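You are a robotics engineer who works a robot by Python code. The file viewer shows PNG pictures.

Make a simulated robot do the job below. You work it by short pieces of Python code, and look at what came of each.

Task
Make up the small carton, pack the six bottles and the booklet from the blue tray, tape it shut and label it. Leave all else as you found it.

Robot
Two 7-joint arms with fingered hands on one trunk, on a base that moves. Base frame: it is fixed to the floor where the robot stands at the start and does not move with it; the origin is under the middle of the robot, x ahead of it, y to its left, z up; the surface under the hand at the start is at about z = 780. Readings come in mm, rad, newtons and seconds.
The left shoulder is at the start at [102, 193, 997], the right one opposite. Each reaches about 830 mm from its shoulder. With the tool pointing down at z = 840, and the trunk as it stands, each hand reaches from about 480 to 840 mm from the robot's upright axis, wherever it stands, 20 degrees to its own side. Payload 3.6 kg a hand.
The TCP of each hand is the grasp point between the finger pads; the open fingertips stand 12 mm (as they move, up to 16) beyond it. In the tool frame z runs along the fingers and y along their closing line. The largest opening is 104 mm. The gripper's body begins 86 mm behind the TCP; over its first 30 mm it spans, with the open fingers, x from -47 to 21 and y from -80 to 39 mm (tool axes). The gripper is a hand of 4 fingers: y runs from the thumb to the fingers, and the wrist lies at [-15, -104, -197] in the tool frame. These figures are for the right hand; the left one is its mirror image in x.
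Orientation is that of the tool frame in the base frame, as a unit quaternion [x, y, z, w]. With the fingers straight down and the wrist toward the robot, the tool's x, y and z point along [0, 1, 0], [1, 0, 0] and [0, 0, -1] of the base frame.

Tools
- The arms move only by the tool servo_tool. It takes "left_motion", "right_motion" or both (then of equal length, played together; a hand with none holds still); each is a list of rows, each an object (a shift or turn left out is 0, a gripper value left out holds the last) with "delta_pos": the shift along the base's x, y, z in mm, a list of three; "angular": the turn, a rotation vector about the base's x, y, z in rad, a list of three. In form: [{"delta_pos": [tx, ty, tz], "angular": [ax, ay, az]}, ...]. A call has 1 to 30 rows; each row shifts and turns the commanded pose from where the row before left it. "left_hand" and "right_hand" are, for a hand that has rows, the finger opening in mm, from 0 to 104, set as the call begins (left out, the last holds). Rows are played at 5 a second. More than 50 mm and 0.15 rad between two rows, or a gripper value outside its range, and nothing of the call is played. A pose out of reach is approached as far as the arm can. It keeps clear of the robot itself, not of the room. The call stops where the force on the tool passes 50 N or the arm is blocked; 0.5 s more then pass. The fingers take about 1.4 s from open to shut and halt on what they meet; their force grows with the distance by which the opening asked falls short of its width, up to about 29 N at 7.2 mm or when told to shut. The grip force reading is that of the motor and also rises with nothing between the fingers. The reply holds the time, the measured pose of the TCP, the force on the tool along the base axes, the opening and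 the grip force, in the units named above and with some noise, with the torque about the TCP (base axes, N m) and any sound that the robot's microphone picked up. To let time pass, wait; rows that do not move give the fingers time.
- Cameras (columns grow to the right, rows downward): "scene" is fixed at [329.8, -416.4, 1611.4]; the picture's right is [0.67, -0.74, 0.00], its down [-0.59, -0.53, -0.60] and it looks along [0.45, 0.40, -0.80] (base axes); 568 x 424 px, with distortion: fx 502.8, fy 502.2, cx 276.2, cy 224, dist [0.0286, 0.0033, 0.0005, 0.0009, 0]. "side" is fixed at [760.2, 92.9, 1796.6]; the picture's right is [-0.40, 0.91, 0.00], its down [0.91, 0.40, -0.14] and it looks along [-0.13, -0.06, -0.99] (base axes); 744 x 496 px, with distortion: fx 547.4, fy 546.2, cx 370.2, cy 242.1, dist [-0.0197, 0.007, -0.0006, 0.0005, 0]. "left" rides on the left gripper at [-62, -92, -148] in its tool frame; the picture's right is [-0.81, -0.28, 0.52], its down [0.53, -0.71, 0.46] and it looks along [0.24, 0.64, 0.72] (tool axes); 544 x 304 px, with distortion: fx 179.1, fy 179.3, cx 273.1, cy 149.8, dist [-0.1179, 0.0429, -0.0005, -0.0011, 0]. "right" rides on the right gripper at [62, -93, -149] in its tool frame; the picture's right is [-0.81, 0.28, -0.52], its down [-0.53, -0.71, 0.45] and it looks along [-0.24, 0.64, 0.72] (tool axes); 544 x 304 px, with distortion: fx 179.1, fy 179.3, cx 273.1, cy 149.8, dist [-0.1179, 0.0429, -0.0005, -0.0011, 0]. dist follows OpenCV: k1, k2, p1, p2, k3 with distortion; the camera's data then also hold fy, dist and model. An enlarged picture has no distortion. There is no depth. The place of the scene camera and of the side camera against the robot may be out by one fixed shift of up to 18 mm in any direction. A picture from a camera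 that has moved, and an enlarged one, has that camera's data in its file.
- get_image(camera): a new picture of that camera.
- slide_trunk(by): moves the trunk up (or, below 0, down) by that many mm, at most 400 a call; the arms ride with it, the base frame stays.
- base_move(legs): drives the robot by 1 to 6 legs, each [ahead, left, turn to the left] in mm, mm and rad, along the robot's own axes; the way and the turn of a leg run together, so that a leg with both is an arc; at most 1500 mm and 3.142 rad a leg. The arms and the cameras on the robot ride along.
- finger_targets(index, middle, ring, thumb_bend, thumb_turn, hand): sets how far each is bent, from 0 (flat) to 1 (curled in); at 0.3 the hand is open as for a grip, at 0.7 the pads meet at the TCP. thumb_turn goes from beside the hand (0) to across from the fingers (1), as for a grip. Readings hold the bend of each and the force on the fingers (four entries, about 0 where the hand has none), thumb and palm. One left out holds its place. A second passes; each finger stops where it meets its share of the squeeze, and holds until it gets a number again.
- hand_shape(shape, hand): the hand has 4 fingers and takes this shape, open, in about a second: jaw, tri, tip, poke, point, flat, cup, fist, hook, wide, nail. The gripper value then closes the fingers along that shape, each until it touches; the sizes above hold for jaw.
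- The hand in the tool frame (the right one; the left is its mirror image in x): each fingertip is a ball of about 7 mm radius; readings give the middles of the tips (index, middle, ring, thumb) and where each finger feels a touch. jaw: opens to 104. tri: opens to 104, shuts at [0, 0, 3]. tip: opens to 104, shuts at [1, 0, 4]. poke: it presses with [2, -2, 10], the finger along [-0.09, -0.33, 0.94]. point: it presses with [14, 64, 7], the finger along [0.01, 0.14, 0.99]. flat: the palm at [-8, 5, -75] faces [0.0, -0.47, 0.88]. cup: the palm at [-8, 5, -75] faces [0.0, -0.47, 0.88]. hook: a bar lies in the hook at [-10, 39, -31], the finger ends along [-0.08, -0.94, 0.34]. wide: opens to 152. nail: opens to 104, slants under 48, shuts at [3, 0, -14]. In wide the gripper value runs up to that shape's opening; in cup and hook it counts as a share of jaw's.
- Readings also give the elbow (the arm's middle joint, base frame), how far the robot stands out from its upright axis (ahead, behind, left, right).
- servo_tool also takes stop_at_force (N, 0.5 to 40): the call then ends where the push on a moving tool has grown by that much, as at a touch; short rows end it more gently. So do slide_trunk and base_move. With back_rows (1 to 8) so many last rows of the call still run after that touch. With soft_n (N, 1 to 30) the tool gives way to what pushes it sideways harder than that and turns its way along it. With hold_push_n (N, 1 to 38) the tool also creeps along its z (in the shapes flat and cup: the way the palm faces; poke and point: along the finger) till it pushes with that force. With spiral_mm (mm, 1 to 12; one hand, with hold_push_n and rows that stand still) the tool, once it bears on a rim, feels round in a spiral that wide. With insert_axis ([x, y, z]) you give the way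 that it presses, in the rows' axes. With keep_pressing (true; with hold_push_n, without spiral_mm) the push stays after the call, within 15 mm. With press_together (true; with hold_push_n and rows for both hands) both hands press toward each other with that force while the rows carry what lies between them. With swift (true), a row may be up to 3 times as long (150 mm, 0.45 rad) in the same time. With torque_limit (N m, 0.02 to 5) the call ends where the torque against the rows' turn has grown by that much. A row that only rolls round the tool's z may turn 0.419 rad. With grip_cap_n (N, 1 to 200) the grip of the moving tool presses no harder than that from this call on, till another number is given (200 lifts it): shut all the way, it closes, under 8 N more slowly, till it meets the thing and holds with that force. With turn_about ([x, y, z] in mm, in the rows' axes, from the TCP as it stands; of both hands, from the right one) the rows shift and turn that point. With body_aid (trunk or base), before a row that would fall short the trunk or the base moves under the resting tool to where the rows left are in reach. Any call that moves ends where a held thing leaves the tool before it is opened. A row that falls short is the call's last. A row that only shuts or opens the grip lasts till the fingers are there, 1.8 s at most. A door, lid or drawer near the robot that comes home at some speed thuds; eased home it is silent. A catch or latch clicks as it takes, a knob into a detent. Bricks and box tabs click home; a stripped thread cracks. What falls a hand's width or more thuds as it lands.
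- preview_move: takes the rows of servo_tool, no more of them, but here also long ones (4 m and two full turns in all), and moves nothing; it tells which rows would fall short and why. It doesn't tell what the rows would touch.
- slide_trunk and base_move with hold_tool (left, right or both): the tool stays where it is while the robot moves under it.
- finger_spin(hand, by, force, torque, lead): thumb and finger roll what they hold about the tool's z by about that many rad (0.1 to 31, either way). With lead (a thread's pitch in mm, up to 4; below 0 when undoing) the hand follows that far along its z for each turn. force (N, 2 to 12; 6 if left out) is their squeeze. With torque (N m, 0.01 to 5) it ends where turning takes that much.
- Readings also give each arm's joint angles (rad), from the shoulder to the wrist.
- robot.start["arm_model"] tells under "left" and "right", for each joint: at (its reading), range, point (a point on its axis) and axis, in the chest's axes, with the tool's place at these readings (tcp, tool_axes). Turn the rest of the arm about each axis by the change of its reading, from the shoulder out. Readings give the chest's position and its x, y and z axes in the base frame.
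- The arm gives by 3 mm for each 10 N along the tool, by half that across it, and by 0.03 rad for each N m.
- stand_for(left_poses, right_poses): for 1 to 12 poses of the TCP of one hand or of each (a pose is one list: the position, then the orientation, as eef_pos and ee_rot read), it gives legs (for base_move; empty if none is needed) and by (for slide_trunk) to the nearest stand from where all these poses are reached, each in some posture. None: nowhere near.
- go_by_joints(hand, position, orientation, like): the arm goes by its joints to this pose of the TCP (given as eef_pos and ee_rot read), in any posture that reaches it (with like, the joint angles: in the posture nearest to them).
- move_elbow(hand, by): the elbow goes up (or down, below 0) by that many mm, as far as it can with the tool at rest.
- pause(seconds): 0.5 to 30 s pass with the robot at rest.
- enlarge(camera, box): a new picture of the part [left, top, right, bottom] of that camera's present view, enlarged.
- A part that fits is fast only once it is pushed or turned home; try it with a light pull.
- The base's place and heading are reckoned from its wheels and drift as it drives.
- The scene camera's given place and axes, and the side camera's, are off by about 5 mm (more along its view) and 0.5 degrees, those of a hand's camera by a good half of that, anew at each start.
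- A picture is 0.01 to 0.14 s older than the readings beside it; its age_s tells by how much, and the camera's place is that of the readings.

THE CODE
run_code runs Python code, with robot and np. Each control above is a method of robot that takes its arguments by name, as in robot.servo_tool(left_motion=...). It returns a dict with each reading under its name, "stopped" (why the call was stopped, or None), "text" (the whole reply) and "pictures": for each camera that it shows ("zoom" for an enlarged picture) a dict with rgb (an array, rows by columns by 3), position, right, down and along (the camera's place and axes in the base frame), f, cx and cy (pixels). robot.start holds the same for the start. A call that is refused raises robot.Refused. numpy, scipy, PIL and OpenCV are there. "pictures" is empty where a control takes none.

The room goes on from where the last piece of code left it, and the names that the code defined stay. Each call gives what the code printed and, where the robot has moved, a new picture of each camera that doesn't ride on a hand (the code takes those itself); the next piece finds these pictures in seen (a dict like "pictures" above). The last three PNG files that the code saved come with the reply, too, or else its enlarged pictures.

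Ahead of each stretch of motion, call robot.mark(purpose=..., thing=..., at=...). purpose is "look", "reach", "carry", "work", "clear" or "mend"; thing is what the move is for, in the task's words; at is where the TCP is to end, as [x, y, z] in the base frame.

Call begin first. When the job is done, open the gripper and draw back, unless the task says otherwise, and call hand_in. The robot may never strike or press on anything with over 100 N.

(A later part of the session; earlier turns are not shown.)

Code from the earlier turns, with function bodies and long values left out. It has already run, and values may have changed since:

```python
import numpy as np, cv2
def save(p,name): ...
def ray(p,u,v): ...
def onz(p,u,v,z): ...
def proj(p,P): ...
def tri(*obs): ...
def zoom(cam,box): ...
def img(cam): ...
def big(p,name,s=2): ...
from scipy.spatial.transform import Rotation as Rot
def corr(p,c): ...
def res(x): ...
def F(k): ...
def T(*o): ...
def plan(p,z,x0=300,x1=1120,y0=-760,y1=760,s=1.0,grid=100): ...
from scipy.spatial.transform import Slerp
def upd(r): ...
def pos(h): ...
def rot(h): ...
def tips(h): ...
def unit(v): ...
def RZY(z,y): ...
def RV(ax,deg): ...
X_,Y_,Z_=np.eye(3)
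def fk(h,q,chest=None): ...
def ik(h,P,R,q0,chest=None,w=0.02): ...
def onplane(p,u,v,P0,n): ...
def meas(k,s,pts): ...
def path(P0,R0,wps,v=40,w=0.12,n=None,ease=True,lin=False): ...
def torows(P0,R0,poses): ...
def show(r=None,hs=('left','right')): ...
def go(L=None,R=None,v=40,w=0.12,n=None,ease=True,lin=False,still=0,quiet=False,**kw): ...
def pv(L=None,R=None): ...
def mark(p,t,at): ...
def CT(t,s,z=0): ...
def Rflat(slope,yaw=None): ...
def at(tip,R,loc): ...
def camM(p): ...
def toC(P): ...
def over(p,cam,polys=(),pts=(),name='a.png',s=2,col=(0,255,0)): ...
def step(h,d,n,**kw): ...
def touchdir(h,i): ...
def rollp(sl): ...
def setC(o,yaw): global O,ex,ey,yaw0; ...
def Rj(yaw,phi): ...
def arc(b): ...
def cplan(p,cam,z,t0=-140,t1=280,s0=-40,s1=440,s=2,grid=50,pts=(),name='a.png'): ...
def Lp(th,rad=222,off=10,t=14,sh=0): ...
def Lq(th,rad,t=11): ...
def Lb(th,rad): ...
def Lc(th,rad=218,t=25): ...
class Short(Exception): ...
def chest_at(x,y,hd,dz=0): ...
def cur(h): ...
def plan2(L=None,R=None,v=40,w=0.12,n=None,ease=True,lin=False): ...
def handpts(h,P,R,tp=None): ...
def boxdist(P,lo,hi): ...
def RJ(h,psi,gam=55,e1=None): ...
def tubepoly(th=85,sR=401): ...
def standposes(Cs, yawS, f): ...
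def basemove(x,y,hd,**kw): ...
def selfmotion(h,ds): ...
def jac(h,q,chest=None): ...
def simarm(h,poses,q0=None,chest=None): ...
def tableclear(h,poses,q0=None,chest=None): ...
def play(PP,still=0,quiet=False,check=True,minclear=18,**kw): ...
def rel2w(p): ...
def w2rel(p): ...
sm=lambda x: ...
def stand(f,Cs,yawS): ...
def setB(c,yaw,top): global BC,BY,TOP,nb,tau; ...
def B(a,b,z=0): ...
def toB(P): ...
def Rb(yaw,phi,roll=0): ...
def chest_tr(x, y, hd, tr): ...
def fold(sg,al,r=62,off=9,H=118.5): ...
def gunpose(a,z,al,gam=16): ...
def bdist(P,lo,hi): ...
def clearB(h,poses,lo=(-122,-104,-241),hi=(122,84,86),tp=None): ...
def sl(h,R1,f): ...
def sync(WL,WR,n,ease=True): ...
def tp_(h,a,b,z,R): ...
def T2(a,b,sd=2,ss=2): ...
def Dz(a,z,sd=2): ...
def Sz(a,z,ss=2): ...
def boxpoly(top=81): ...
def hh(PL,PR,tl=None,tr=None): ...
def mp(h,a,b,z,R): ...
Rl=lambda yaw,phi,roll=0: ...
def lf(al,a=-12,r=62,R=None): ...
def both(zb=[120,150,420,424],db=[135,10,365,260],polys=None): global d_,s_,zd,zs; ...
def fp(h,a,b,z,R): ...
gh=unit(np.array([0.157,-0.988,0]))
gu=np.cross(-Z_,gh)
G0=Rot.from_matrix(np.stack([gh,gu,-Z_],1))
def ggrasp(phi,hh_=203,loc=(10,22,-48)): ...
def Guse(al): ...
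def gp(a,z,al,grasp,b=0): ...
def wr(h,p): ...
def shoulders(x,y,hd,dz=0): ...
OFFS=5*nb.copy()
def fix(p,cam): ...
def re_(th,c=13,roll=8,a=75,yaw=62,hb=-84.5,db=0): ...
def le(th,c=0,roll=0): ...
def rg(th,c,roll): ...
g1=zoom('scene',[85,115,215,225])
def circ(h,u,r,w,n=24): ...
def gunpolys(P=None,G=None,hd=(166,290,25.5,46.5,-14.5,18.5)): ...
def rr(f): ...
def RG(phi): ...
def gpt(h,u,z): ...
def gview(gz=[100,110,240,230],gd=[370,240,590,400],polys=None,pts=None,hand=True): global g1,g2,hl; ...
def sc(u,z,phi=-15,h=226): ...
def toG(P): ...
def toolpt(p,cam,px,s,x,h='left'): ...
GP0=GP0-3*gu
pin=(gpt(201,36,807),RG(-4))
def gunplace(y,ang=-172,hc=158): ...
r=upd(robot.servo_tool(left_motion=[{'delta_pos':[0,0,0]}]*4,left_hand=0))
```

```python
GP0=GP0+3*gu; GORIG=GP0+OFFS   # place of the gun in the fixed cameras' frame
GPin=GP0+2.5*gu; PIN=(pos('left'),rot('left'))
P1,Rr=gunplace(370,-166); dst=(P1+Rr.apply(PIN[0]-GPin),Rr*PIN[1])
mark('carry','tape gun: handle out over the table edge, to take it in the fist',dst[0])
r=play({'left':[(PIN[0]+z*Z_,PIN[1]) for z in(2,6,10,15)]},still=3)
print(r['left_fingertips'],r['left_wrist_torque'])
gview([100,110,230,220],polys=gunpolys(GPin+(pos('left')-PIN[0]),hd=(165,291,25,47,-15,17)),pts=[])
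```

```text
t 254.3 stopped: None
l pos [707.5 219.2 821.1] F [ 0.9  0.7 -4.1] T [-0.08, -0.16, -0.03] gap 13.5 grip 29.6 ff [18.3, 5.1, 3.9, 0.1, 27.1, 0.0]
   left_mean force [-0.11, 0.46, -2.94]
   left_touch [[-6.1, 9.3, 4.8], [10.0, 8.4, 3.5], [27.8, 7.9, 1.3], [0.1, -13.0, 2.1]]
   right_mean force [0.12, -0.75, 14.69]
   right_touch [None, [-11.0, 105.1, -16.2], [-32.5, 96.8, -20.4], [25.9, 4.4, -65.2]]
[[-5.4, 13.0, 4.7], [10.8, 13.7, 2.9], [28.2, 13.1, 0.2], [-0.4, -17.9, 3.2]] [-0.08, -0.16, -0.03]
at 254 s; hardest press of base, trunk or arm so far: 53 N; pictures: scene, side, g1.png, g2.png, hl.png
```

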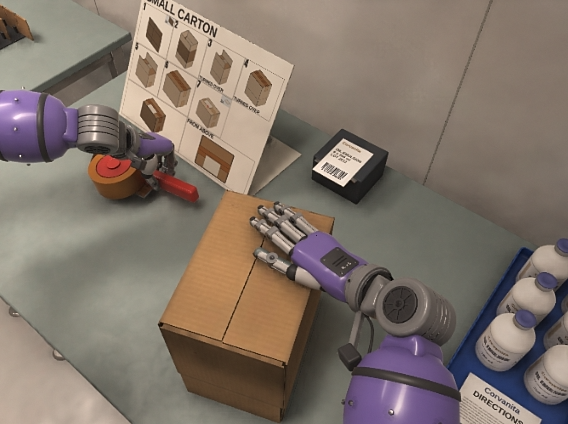

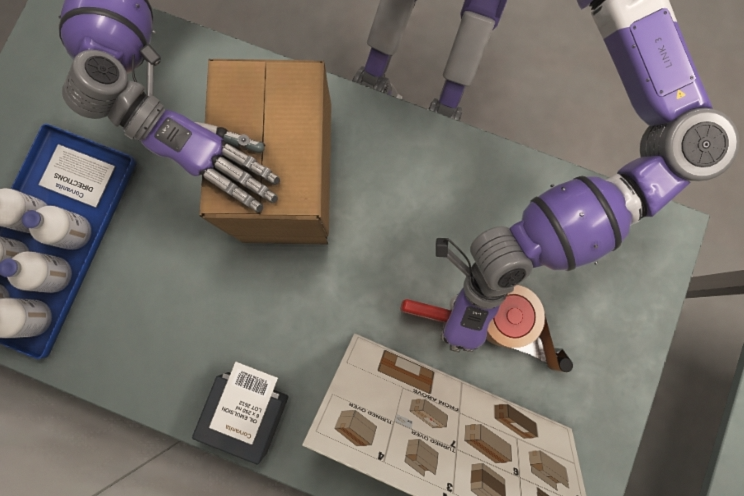

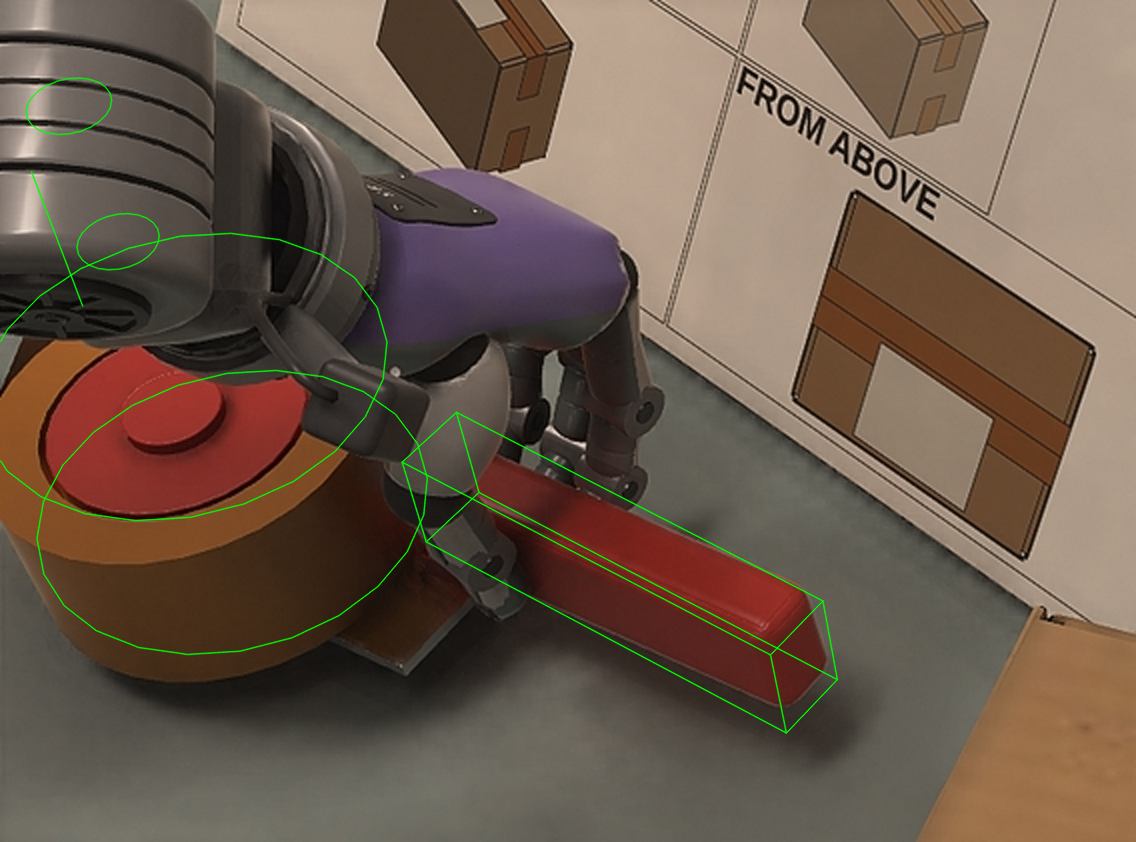

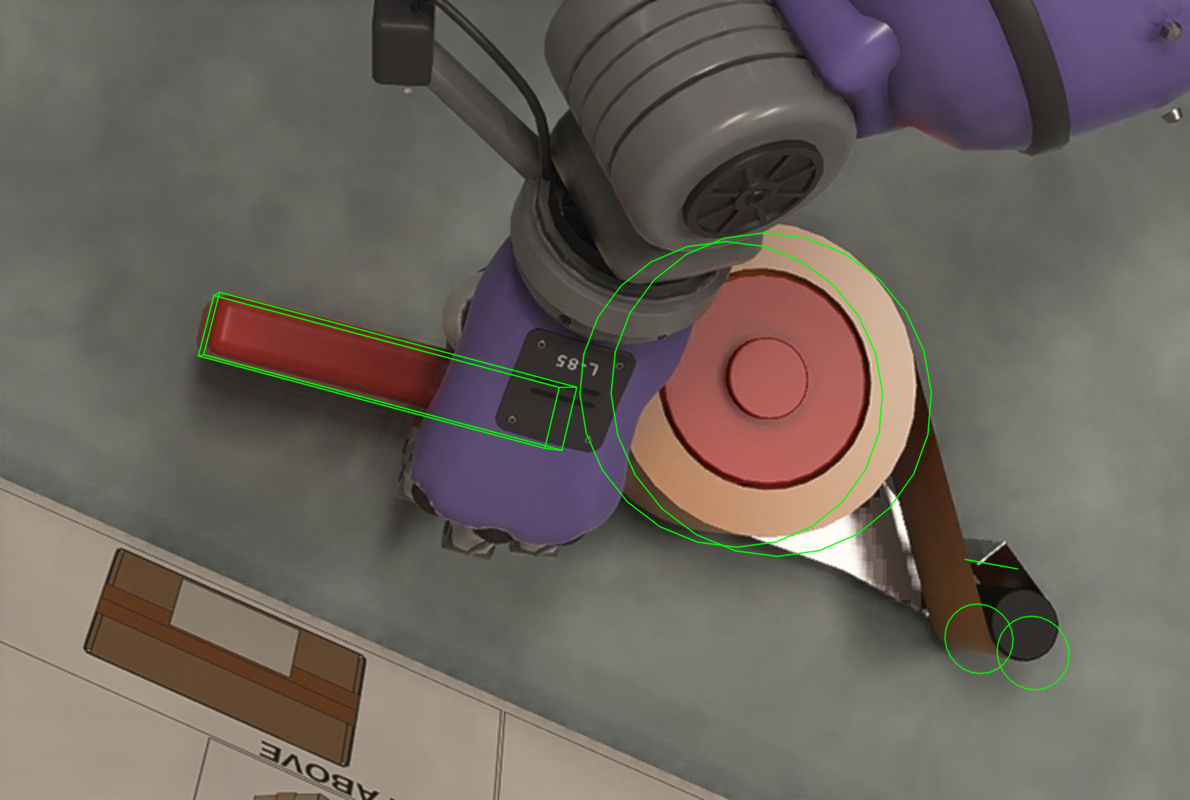

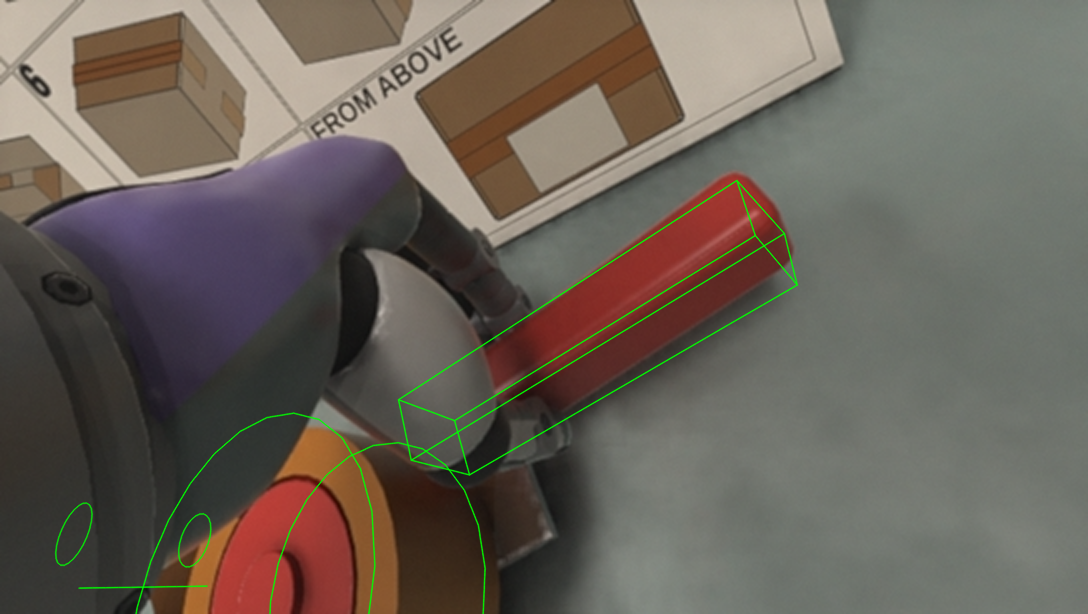

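```python
c0=cur('left'); hubL=PIN[1].inv().apply(GPin+80*gh+45*gu-PIN[0])
H0=PIN[0]+PIN[1].apply(hubL); H1=dst[0]+dst[1].apply(hubL)
n=17; f=np.cumsum(np.r_[0.4,0.75,np.ones(n-5),0.75,0.5,0.25]); f/=f[-1]
p=[]
for a in f:
    R=Slerp([0,1],Rot.concatenate([PIN[1],dst[1]]))(min(a,1)); P=H0+(H1-H0)*a-R.apply(hubL)
    P[2]=PIN[0][2]+np.interp(a,[0,0.15,0.85,1],[17,14,13,7]); p.append((P,R))
print(np.round([np.linalg.norm(p[i+1][0]-p[i][0]) for i in range(n-1)]))
r=play({'left':p},still=2)
g2=zoom('side',[440,60,700,260]); over(g2,'side',gunpolys(P1,Rr*G0,hd=(165,291,25,47,-15,17)),name='g2.png',s=1.8)
hl=img('left'); over(hl,'left',gunpolys(P1,Rr*G0,hd=(165,291,25,47,-15,17))+[[(354-0.04*y,y,780) for y in(200,600)]],name='hl.png',s=2.5)
```

```text
[22. 30. 30. 31. 31. 31. 31. 30. 30. 30. 29. 29. 29. 21. 14.  7.]
t 258.6 stopped: None
l pos [300.9 355.1 812.4] F [-1.3  0.1 -2.1] T [-0.15, -0.05, -0.03] gap 12.8 grip 29.5 ff [19.3, 4.0, 3.5, 0.0, 27.1, 0.1]
   left_mean force [0.08, 0.11, -2.43]
   left_touch [[-4.7, 8.7, 5.6], [10.6, 7.1, 2.8], [27.5, 5.2, -0.4], [-1.1, -14.8, 2.0]]
   right_mean force [0.32, -1.34, 14.66]
   right_touch [[11.5, 94.3, -20.3], [-10.5, 104.1, -15.1], [-32.6, 95.7, -19.7], None]
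at 259 s; hardest press of base, trunk or arm so far: 53 N; pictures: scene, side, g2.png, hl.png
```

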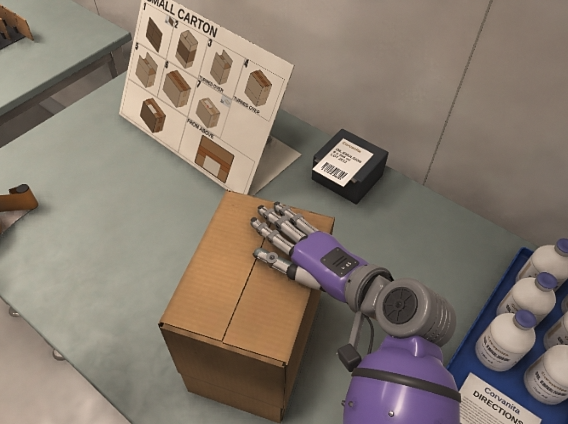

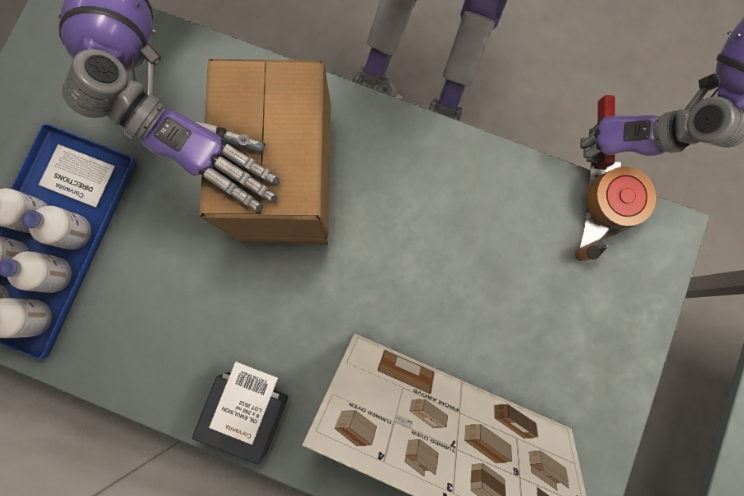

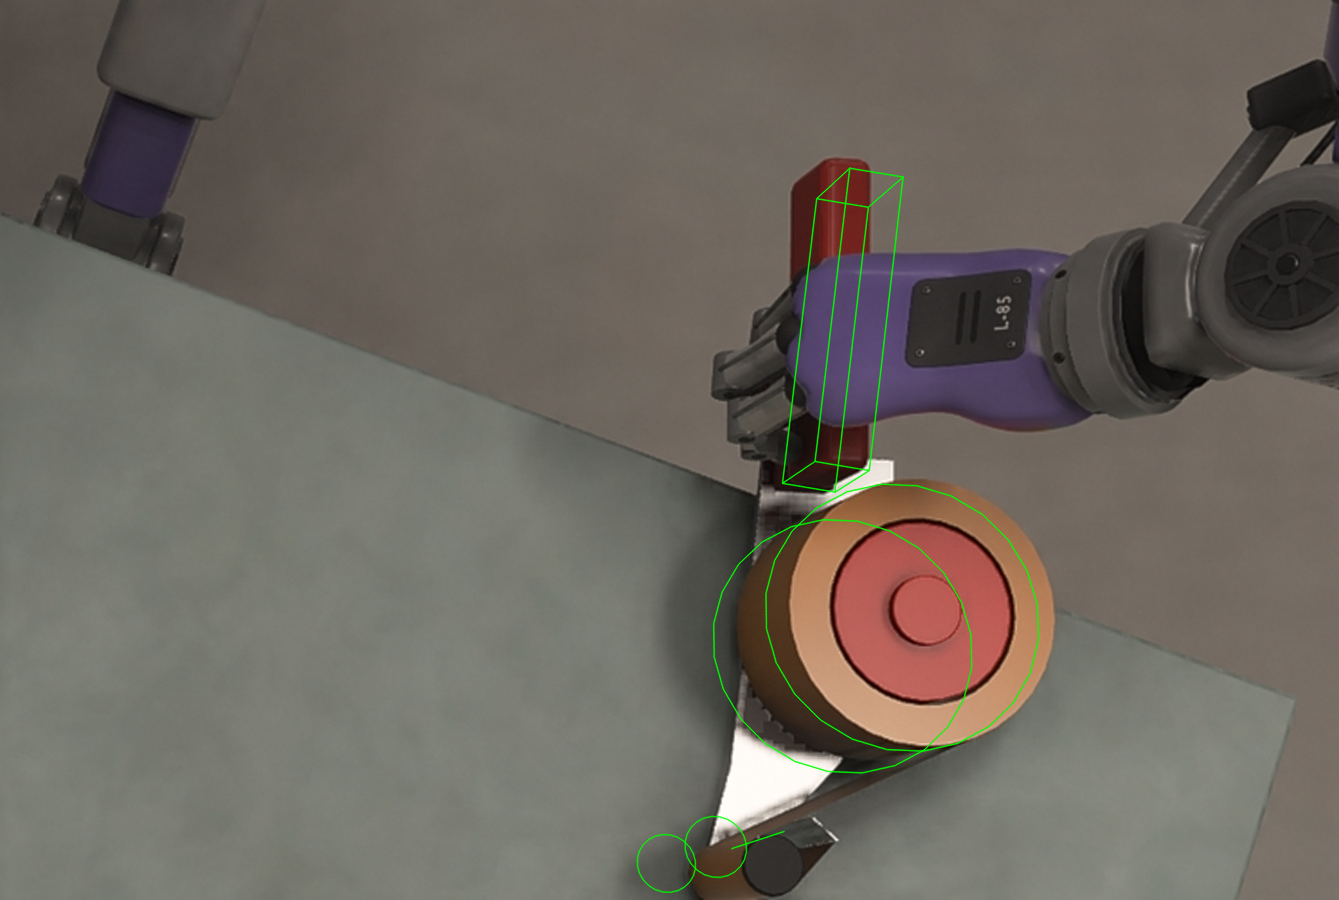

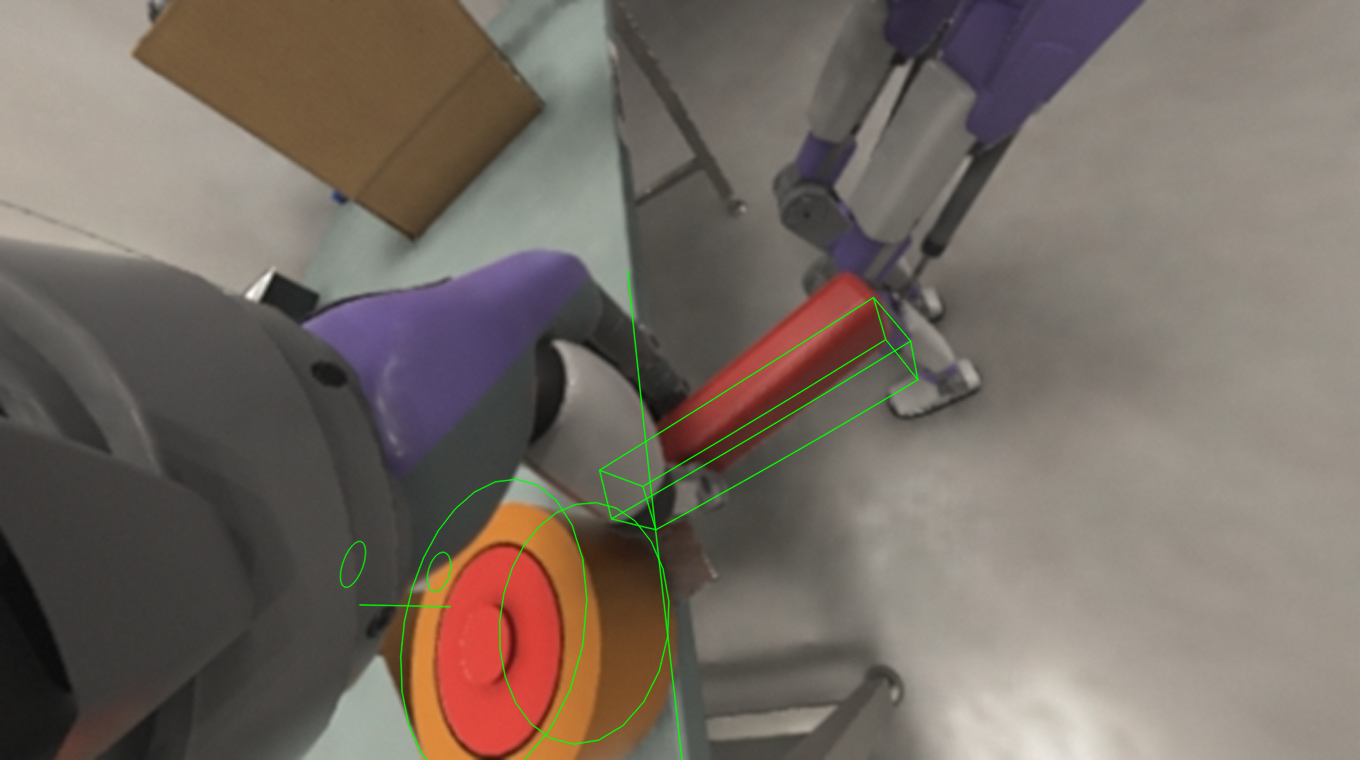

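```python
P,R=cur('left'); d=np.array([8.,-1,0])
r=play({'left':[(P+d*f-z*Z_,R) for f,z in[(0.4,1.5),(0.85,4),(1,6.5),(1,8.5)]]},still=2)
if abs(r['left_mean force'][2])<1.5:
    r=upd(robot.servo_tool(left_motion=[{'delta_pos':[0,0,0]}]*3,left_hand=104)); show(r,('left',))
g2=zoom('side',[540,80,720,280]); big(g2,'g2.png',1.8)
hl=zoom('left',[170,60,400,304]); big(hl,'hl.png',2)
```

```text
t 260.3 stopped: None
l pos [307.7 354.2 804.4] F [0.4 0.3 2.3] T [-0.02, -0.05, 0.11] gap 11.7 grip 29.4 ff [19.0, 4.6, 4.5, 0.0, 28.5, 0.0]
   left_mean force [0.04, 0.28, 0.62]
   left_touch [[-6.6, 9.3, 6.1], [11.4, 7.8, 2.7], [27.1, 7.2, 0.2], [2.0, -12.7, 2.4]]
   right_mean force [0.85, -1.14, 14.12]
   right_touch [[11.8, 94.9, -19.3], [-11.1, 103.7, -16.3], [-32.7, 96.3, -19.9], [25.5, 3.9, -64.9]]
t 266.9 stopped: None
l pos [307.7 353.9 804.8] F [ 1.2  0.1 -0.5] T [0.0, 0.0, 0.03] gap 97.6 grip 0.0 ff [0.0, 0.0, 0.1, 0.0, 0.1, 0.0]
   left_mean force [0.0, -0.01, -0.12]
   right_mean force [0.48, -0.77, 14.47]
   right_touch [[12.4, 92.4, -19.9], [-11.1, 103.1, -14.7], [-32.7, 94.5, -18.2], None]
at 268 s; hardest press of base, trunk or arm so far: 53 N; pictures: scene, side, g2.png, hl.png
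```

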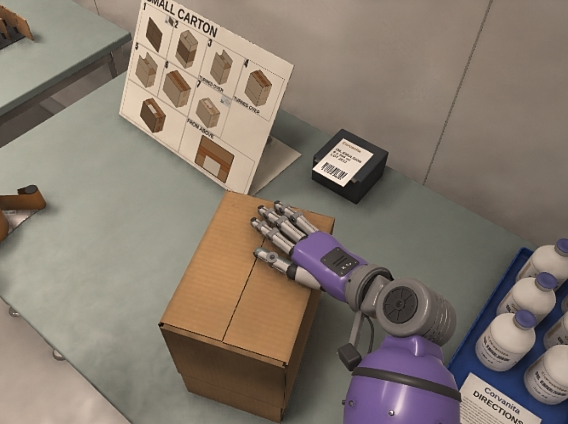

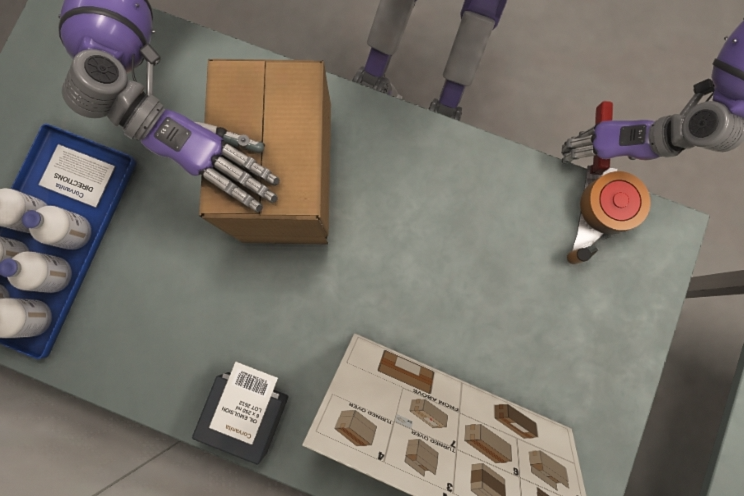

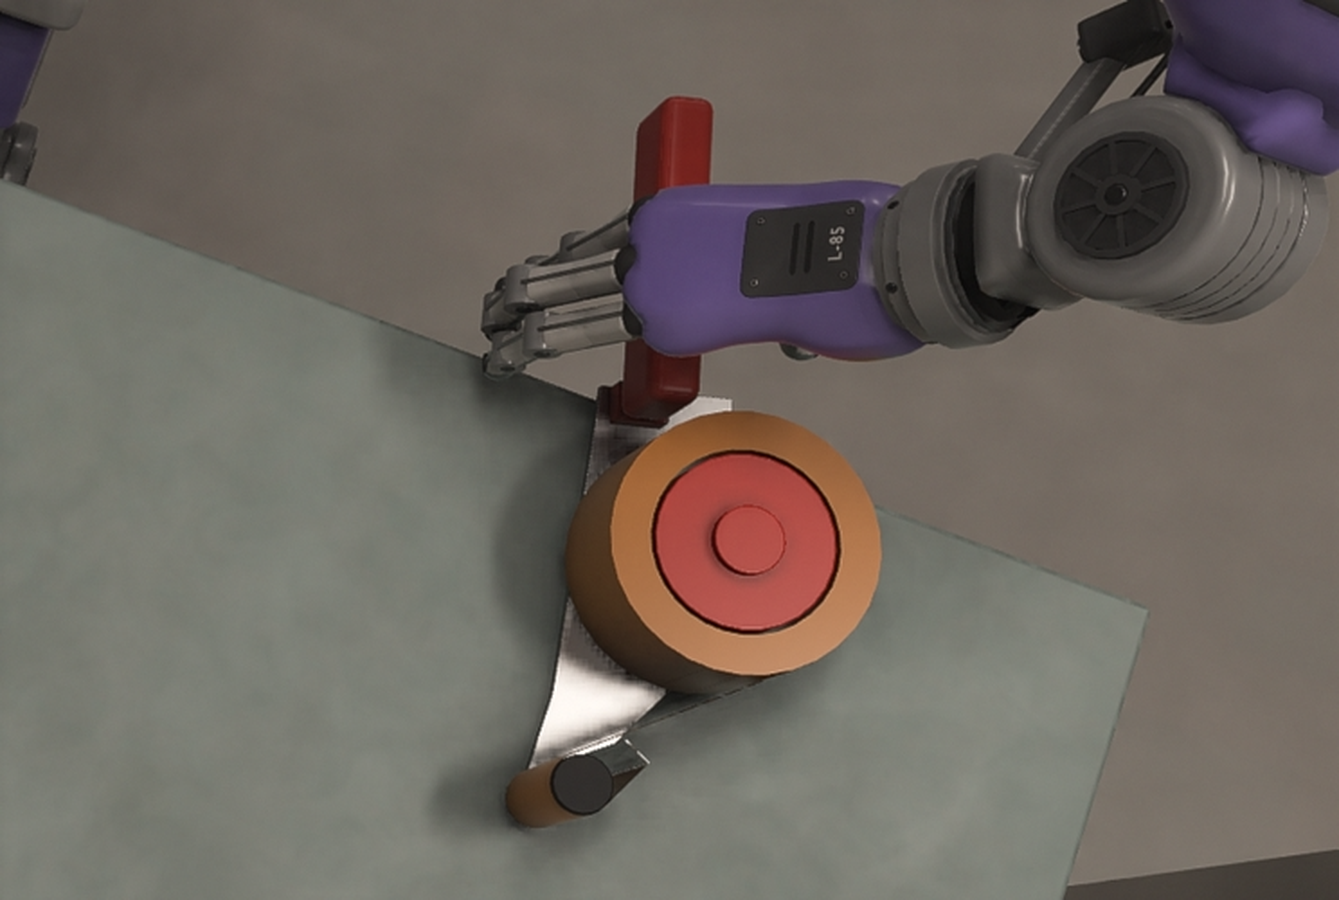

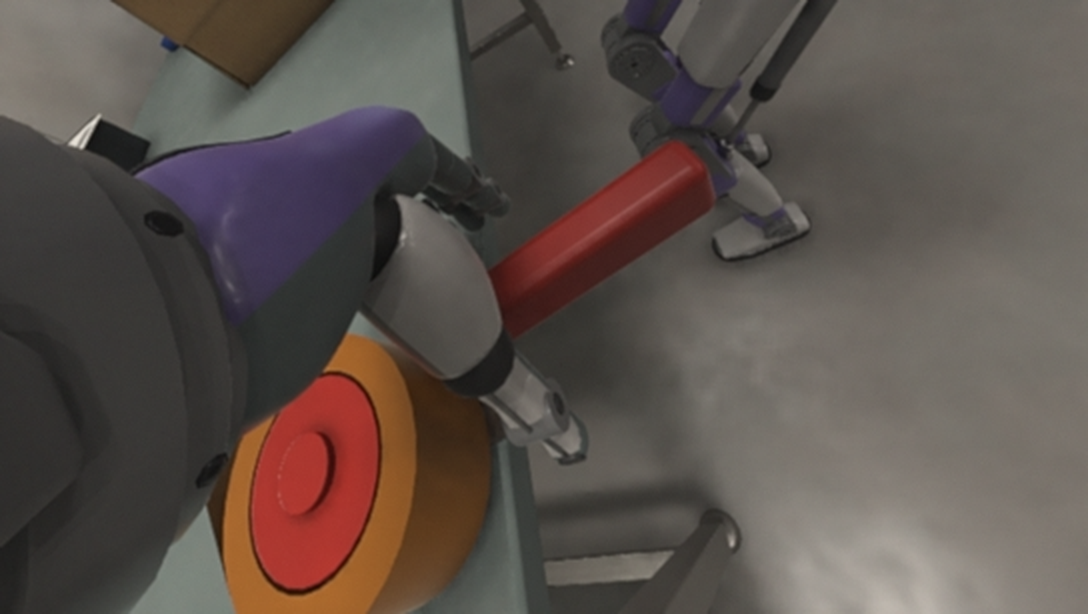

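```python
def Pz(p,cam,px,s,z): return onz(fix(p,cam),(px[0]+.5)/s-.5,(px[1]+.5)/s-.5,z)
ro=Pz(g2,'side',(583,785),1.8,837.5); hb=Pz(g2,'side',(745,541),1.8,836.5); he=Pz(g2,'side',(688,99),1.8,825)
print(ro,hb,he,np.linalg.norm((hb-ro)[:2]),np.linalg.norm((he-ro)[:2]))
a1=np.degrees(np.arctan2(*(hb-ro)[1::-1]))+np.degrees(np.arctan2(61.2,103.5)); a2=np.degrees(np.arctan2(*(he-ro)[1::-1]))+np.degrees(np.arctan2(36,291)); print(a1,a2)
def setG(P,ang):
    global GP0,gh,gu,G0,GANG
    GANG=ang; gh=RV(Z_,ang).apply(X_); gu=np.cross(-Z_,gh); G0=Rot.from_matrix(np.stack([gh,gu,-Z_],1)); GP0=np.array([P[0],P[1],811.5])
def RG(phi): return Rj(GANG+90,phi)
setG(ro,a2)
HD=(165,291,25,47,-15,17)
over(g2,'side',gunpolys(hd=HD),tips('left'),name='g2.png',s=1.8); over(hl,'left',gunpolys(hd=HD),tips('left'),name='hl.png',s=2)
print([toG(Pz(g2,'side',px,1.8,780)).round(1) for px in[(400,328),(598,402),(880,508)]],[toG(t).round(1) for t in tips('left')])
```

```text
[509.3 382.6 837.5] [392.1 407.1 836.5] [222.8 325.3 825. ] 119.71178653402517 292.1886226890456
198.819094864125 -161.63025547324239
[array([196.7, -63.5, 780. ]), array([172.5,  21.5, 780. ]), array([138.1, 141.3, 780. ])] [array([210.9, -19.6, 797.1]), array([194. , -22.7, 796.4]), array([177.4, -24.9, 800.1]), array([195.7,  96.2, 807.8])]
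at 268 s; hardest press of base, trunk or arm so far: 53 N; pictures: g2.png, hl.png
```

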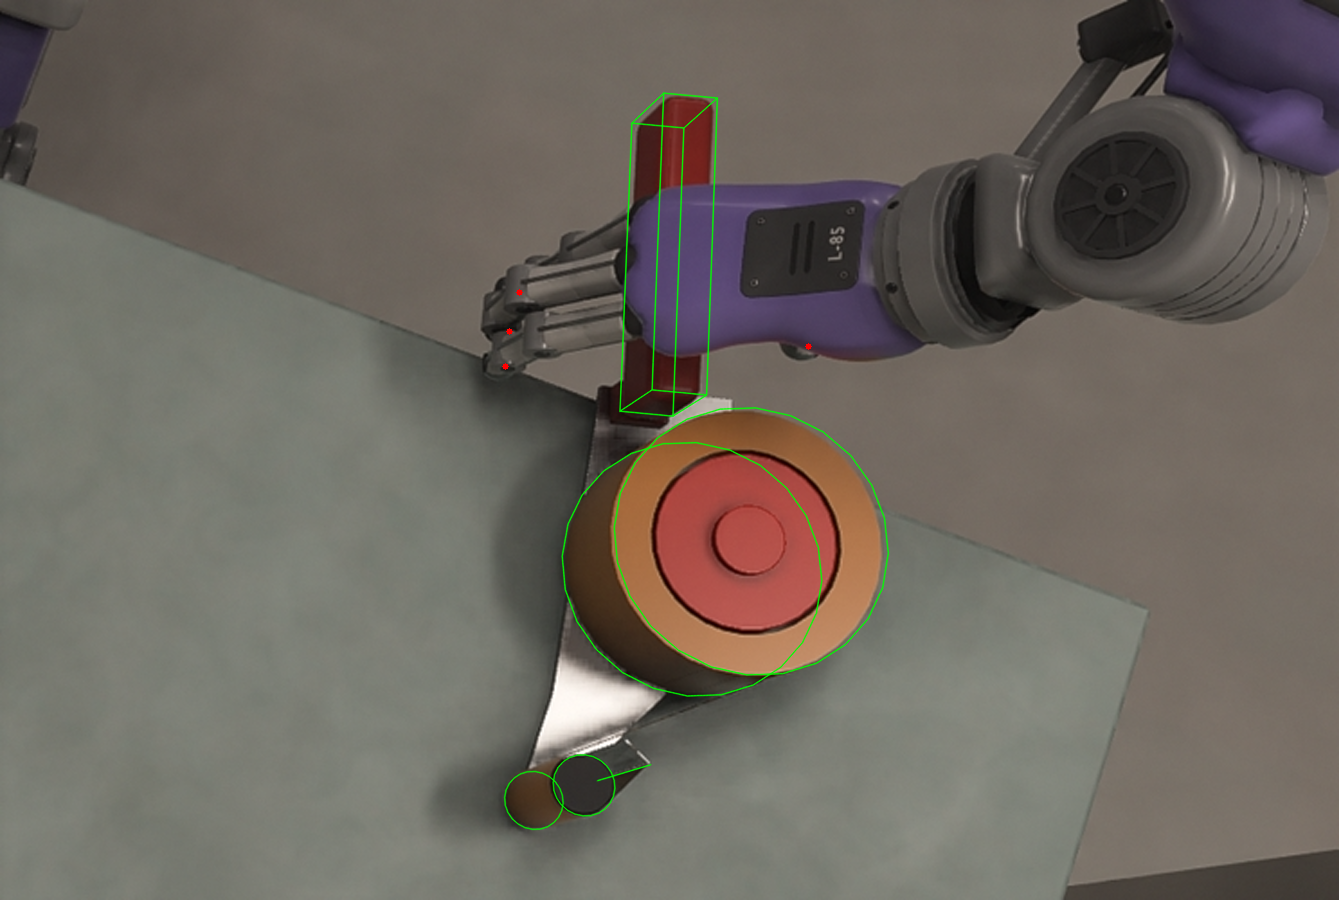

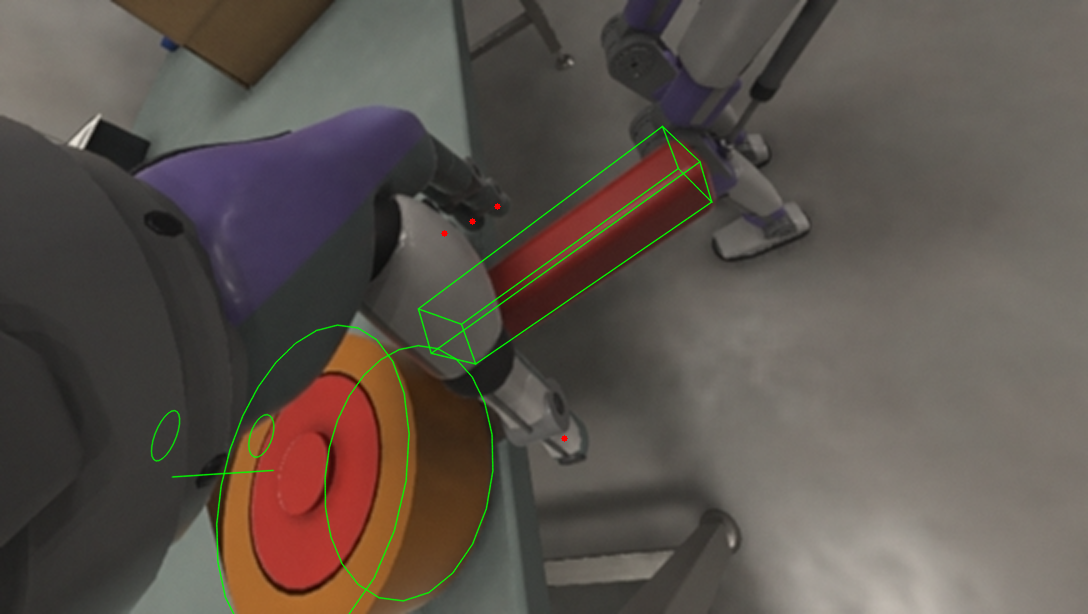

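```python
GP0=GP0+3*gu+2*gh
HL=np.array([0,1,-56.])
pw=at(gpt(228,36,810.5),RG(-20),HL)
mark('reach','tape gun: handle into the palm',pw[0])
W=[(gpt(224,38,797),RG(-9)),at(gpt(228,36,822),RG(-18),HL),pw]
r=go(L=W,v=12,w=0.06,still=2)
print([toG(t).round(1) for t in tips('left')])
def gv2(polys=None):
    global g2,hl
    polys=gunpolys(hd=HD) if polys is None else polys
    g2=zoom('side',[540,80,720,280]); hl=zoom('left',[170,60,400,304])
    over(g2,'side',[],[],name='g2.png',s=1.6); over(hl,'left',polys,tips('left'),name='hl.png',s=2)
gv2()
```

```text
t 270.9 stopped: None
l pos [273.1 365.7 760.4] F [-0.7 -0.5  0.5] T [-0.01, -0.04, 0.04] gap 97.6 grip 0.0 ff [0.0, 0.0, 0.0, 0.2, 0.0, 0.0]
   left_mean force [-0.3, 0.07, -0.04]
   right_mean force [-0.06, -1.23, 14.63]
   right_touch [[13.0, 94.6, -19.7], [-11.3, 104.4, -15.7], [-33.2, 96.4, -20.3], [27.0, 27.4, -60.4]]
[array([233.3,   2.9, 738. ]), array([216.2,   1.5, 736.7]), array([199.4,  -0.2, 740. ]), array([227.9, 112.6, 779.3])]
at 271 s; hardest press of base, trunk or arm so far: 53 N; pictures: scene, side, g2.png, hl.png
```

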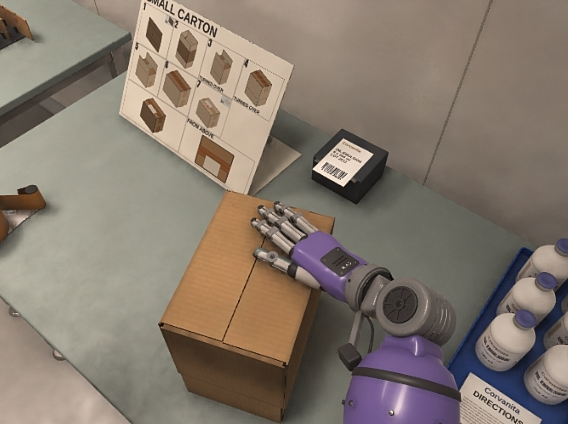

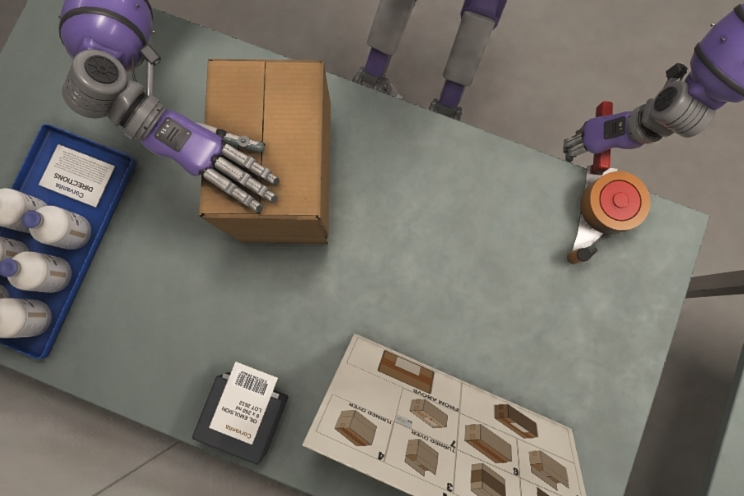

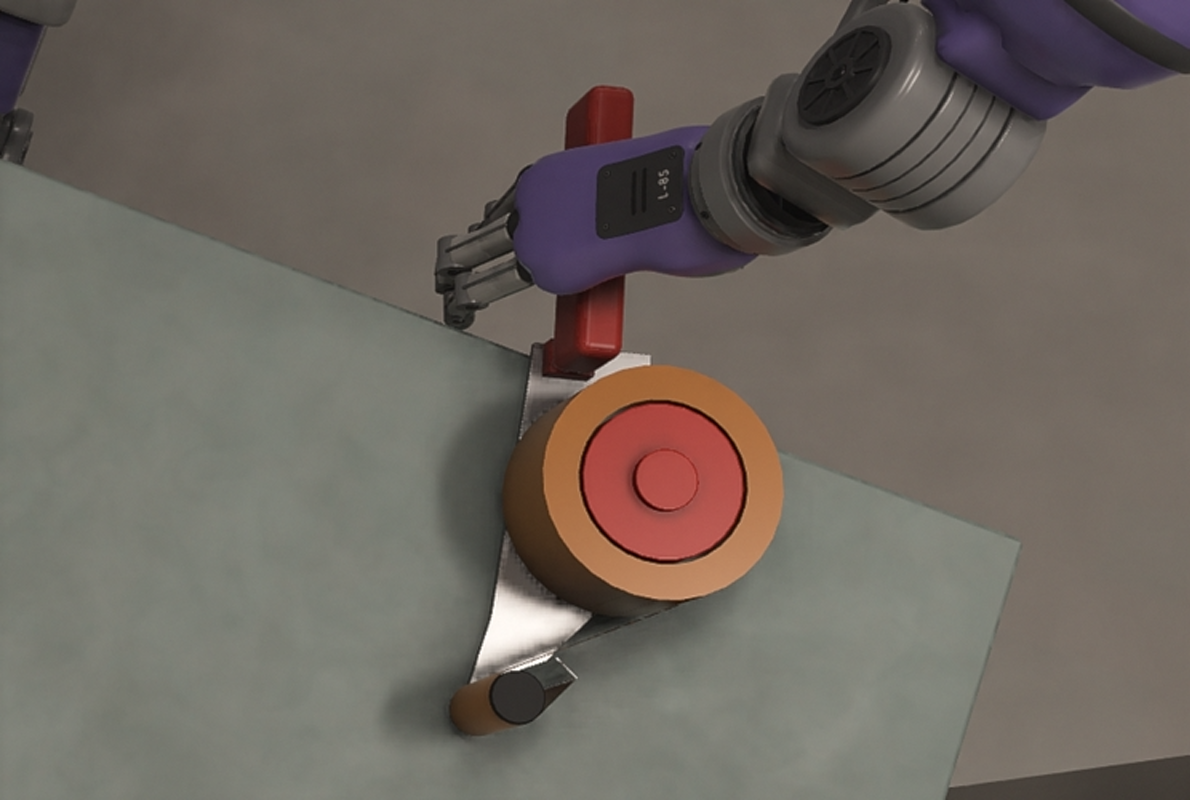

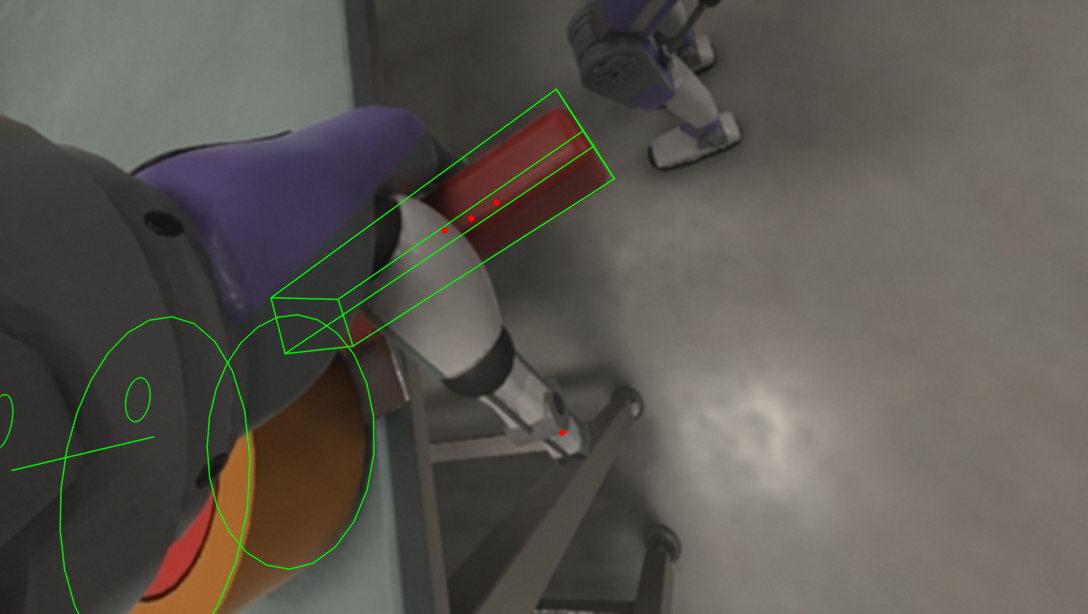

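```python
mark('work','tape gun: close the fist round the handle',pw[0])
r=upd(robot.finger_targets(hand='left',index=1,middle=1,ring=1)); print(r['left_fingertips'],r['left_bend'],r['left_finger forces'])
for i in range(3):
    r=upd(robot.pause(seconds=0.7)); print(r['t'],r['left_fingertips'],r['left_bend'],r['left_finger forces'],r.get('left_touch'),r['left_mean force'],r['left_wrist_torque'])
    if min(r['left_finger forces'][:3])>4 or min(r['left_bend'][:3])>0.98: break
gv2()
```

```text
[[-6.2, 2.8, 2.5], [9.6, 4.4, -8.2], [26.8, 5.0, -4.7], [0.0, -59.4, 1.1]] [0.72, 0.74, 0.72, 0.34, 0.98] [0.5, 0.0, 0.1, 0.0, 0.0, 0.0]
273.7 [[-2.6, -15.6, -11.1], [9.0, -18.0, -35.1], [23.1, -23.7, -32.5], [0.0, -59.4, 1.1]] [0.79, 0.89, 0.86, 0.34, 0.98] [0.4, 3.0, 1.4, 0.2, 1.5, 0.1] [[-9.2, 10.2, -43.0], [9.2, -8.7, -35.2], [30.5, 13.0, -42.7], [-10.0, -22.6, -67.3]] [-0.09, 0.12, -0.13] [-0.04, 0.09, -0.01]
274.4 [[-3.1, -19.2, -13.7], [10.4, -21.7, -46.1], [23.5, -22.5, -43.4], [0.0, -59.4, 1.1]] [0.81, 0.94, 0.91, 0.3, 0.98] [2.4, 5.8, 11.9, 0.0, 10.0, 0.0] [[-8.2, 10.7, -46.9], [10.1, -8.9, -38.5], [25.0, -8.2, -38.2], [-10.2, -22.2, -69.7]] [-0.15, -0.41, 0.05] [-0.14, 0.38, 0.0]
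275.1 [[-3.1, -19.2, -13.7], [10.4, -21.7, -46.1], [23.5, -22.5, -43.4], [-0.2, -60.2, 1.8]] [0.81, 0.94, 0.91, 0.33, 0.98] [2.5, 5.3, 11.3, 0.1, 9.7, 0.0] [[-9.1, 10.5, -47.2], [10.9, -8.6, -38.2], [24.8, -9.0, -38.1], [-10.4, -22.3, -70.2]] [0.12, -0.19, 0.4] [-0.17, 0.33, 0.0]
at 275 s; hardest press of base, trunk or arm so far: 53 N; pictures: scene, side, g2.png, hl.png
```

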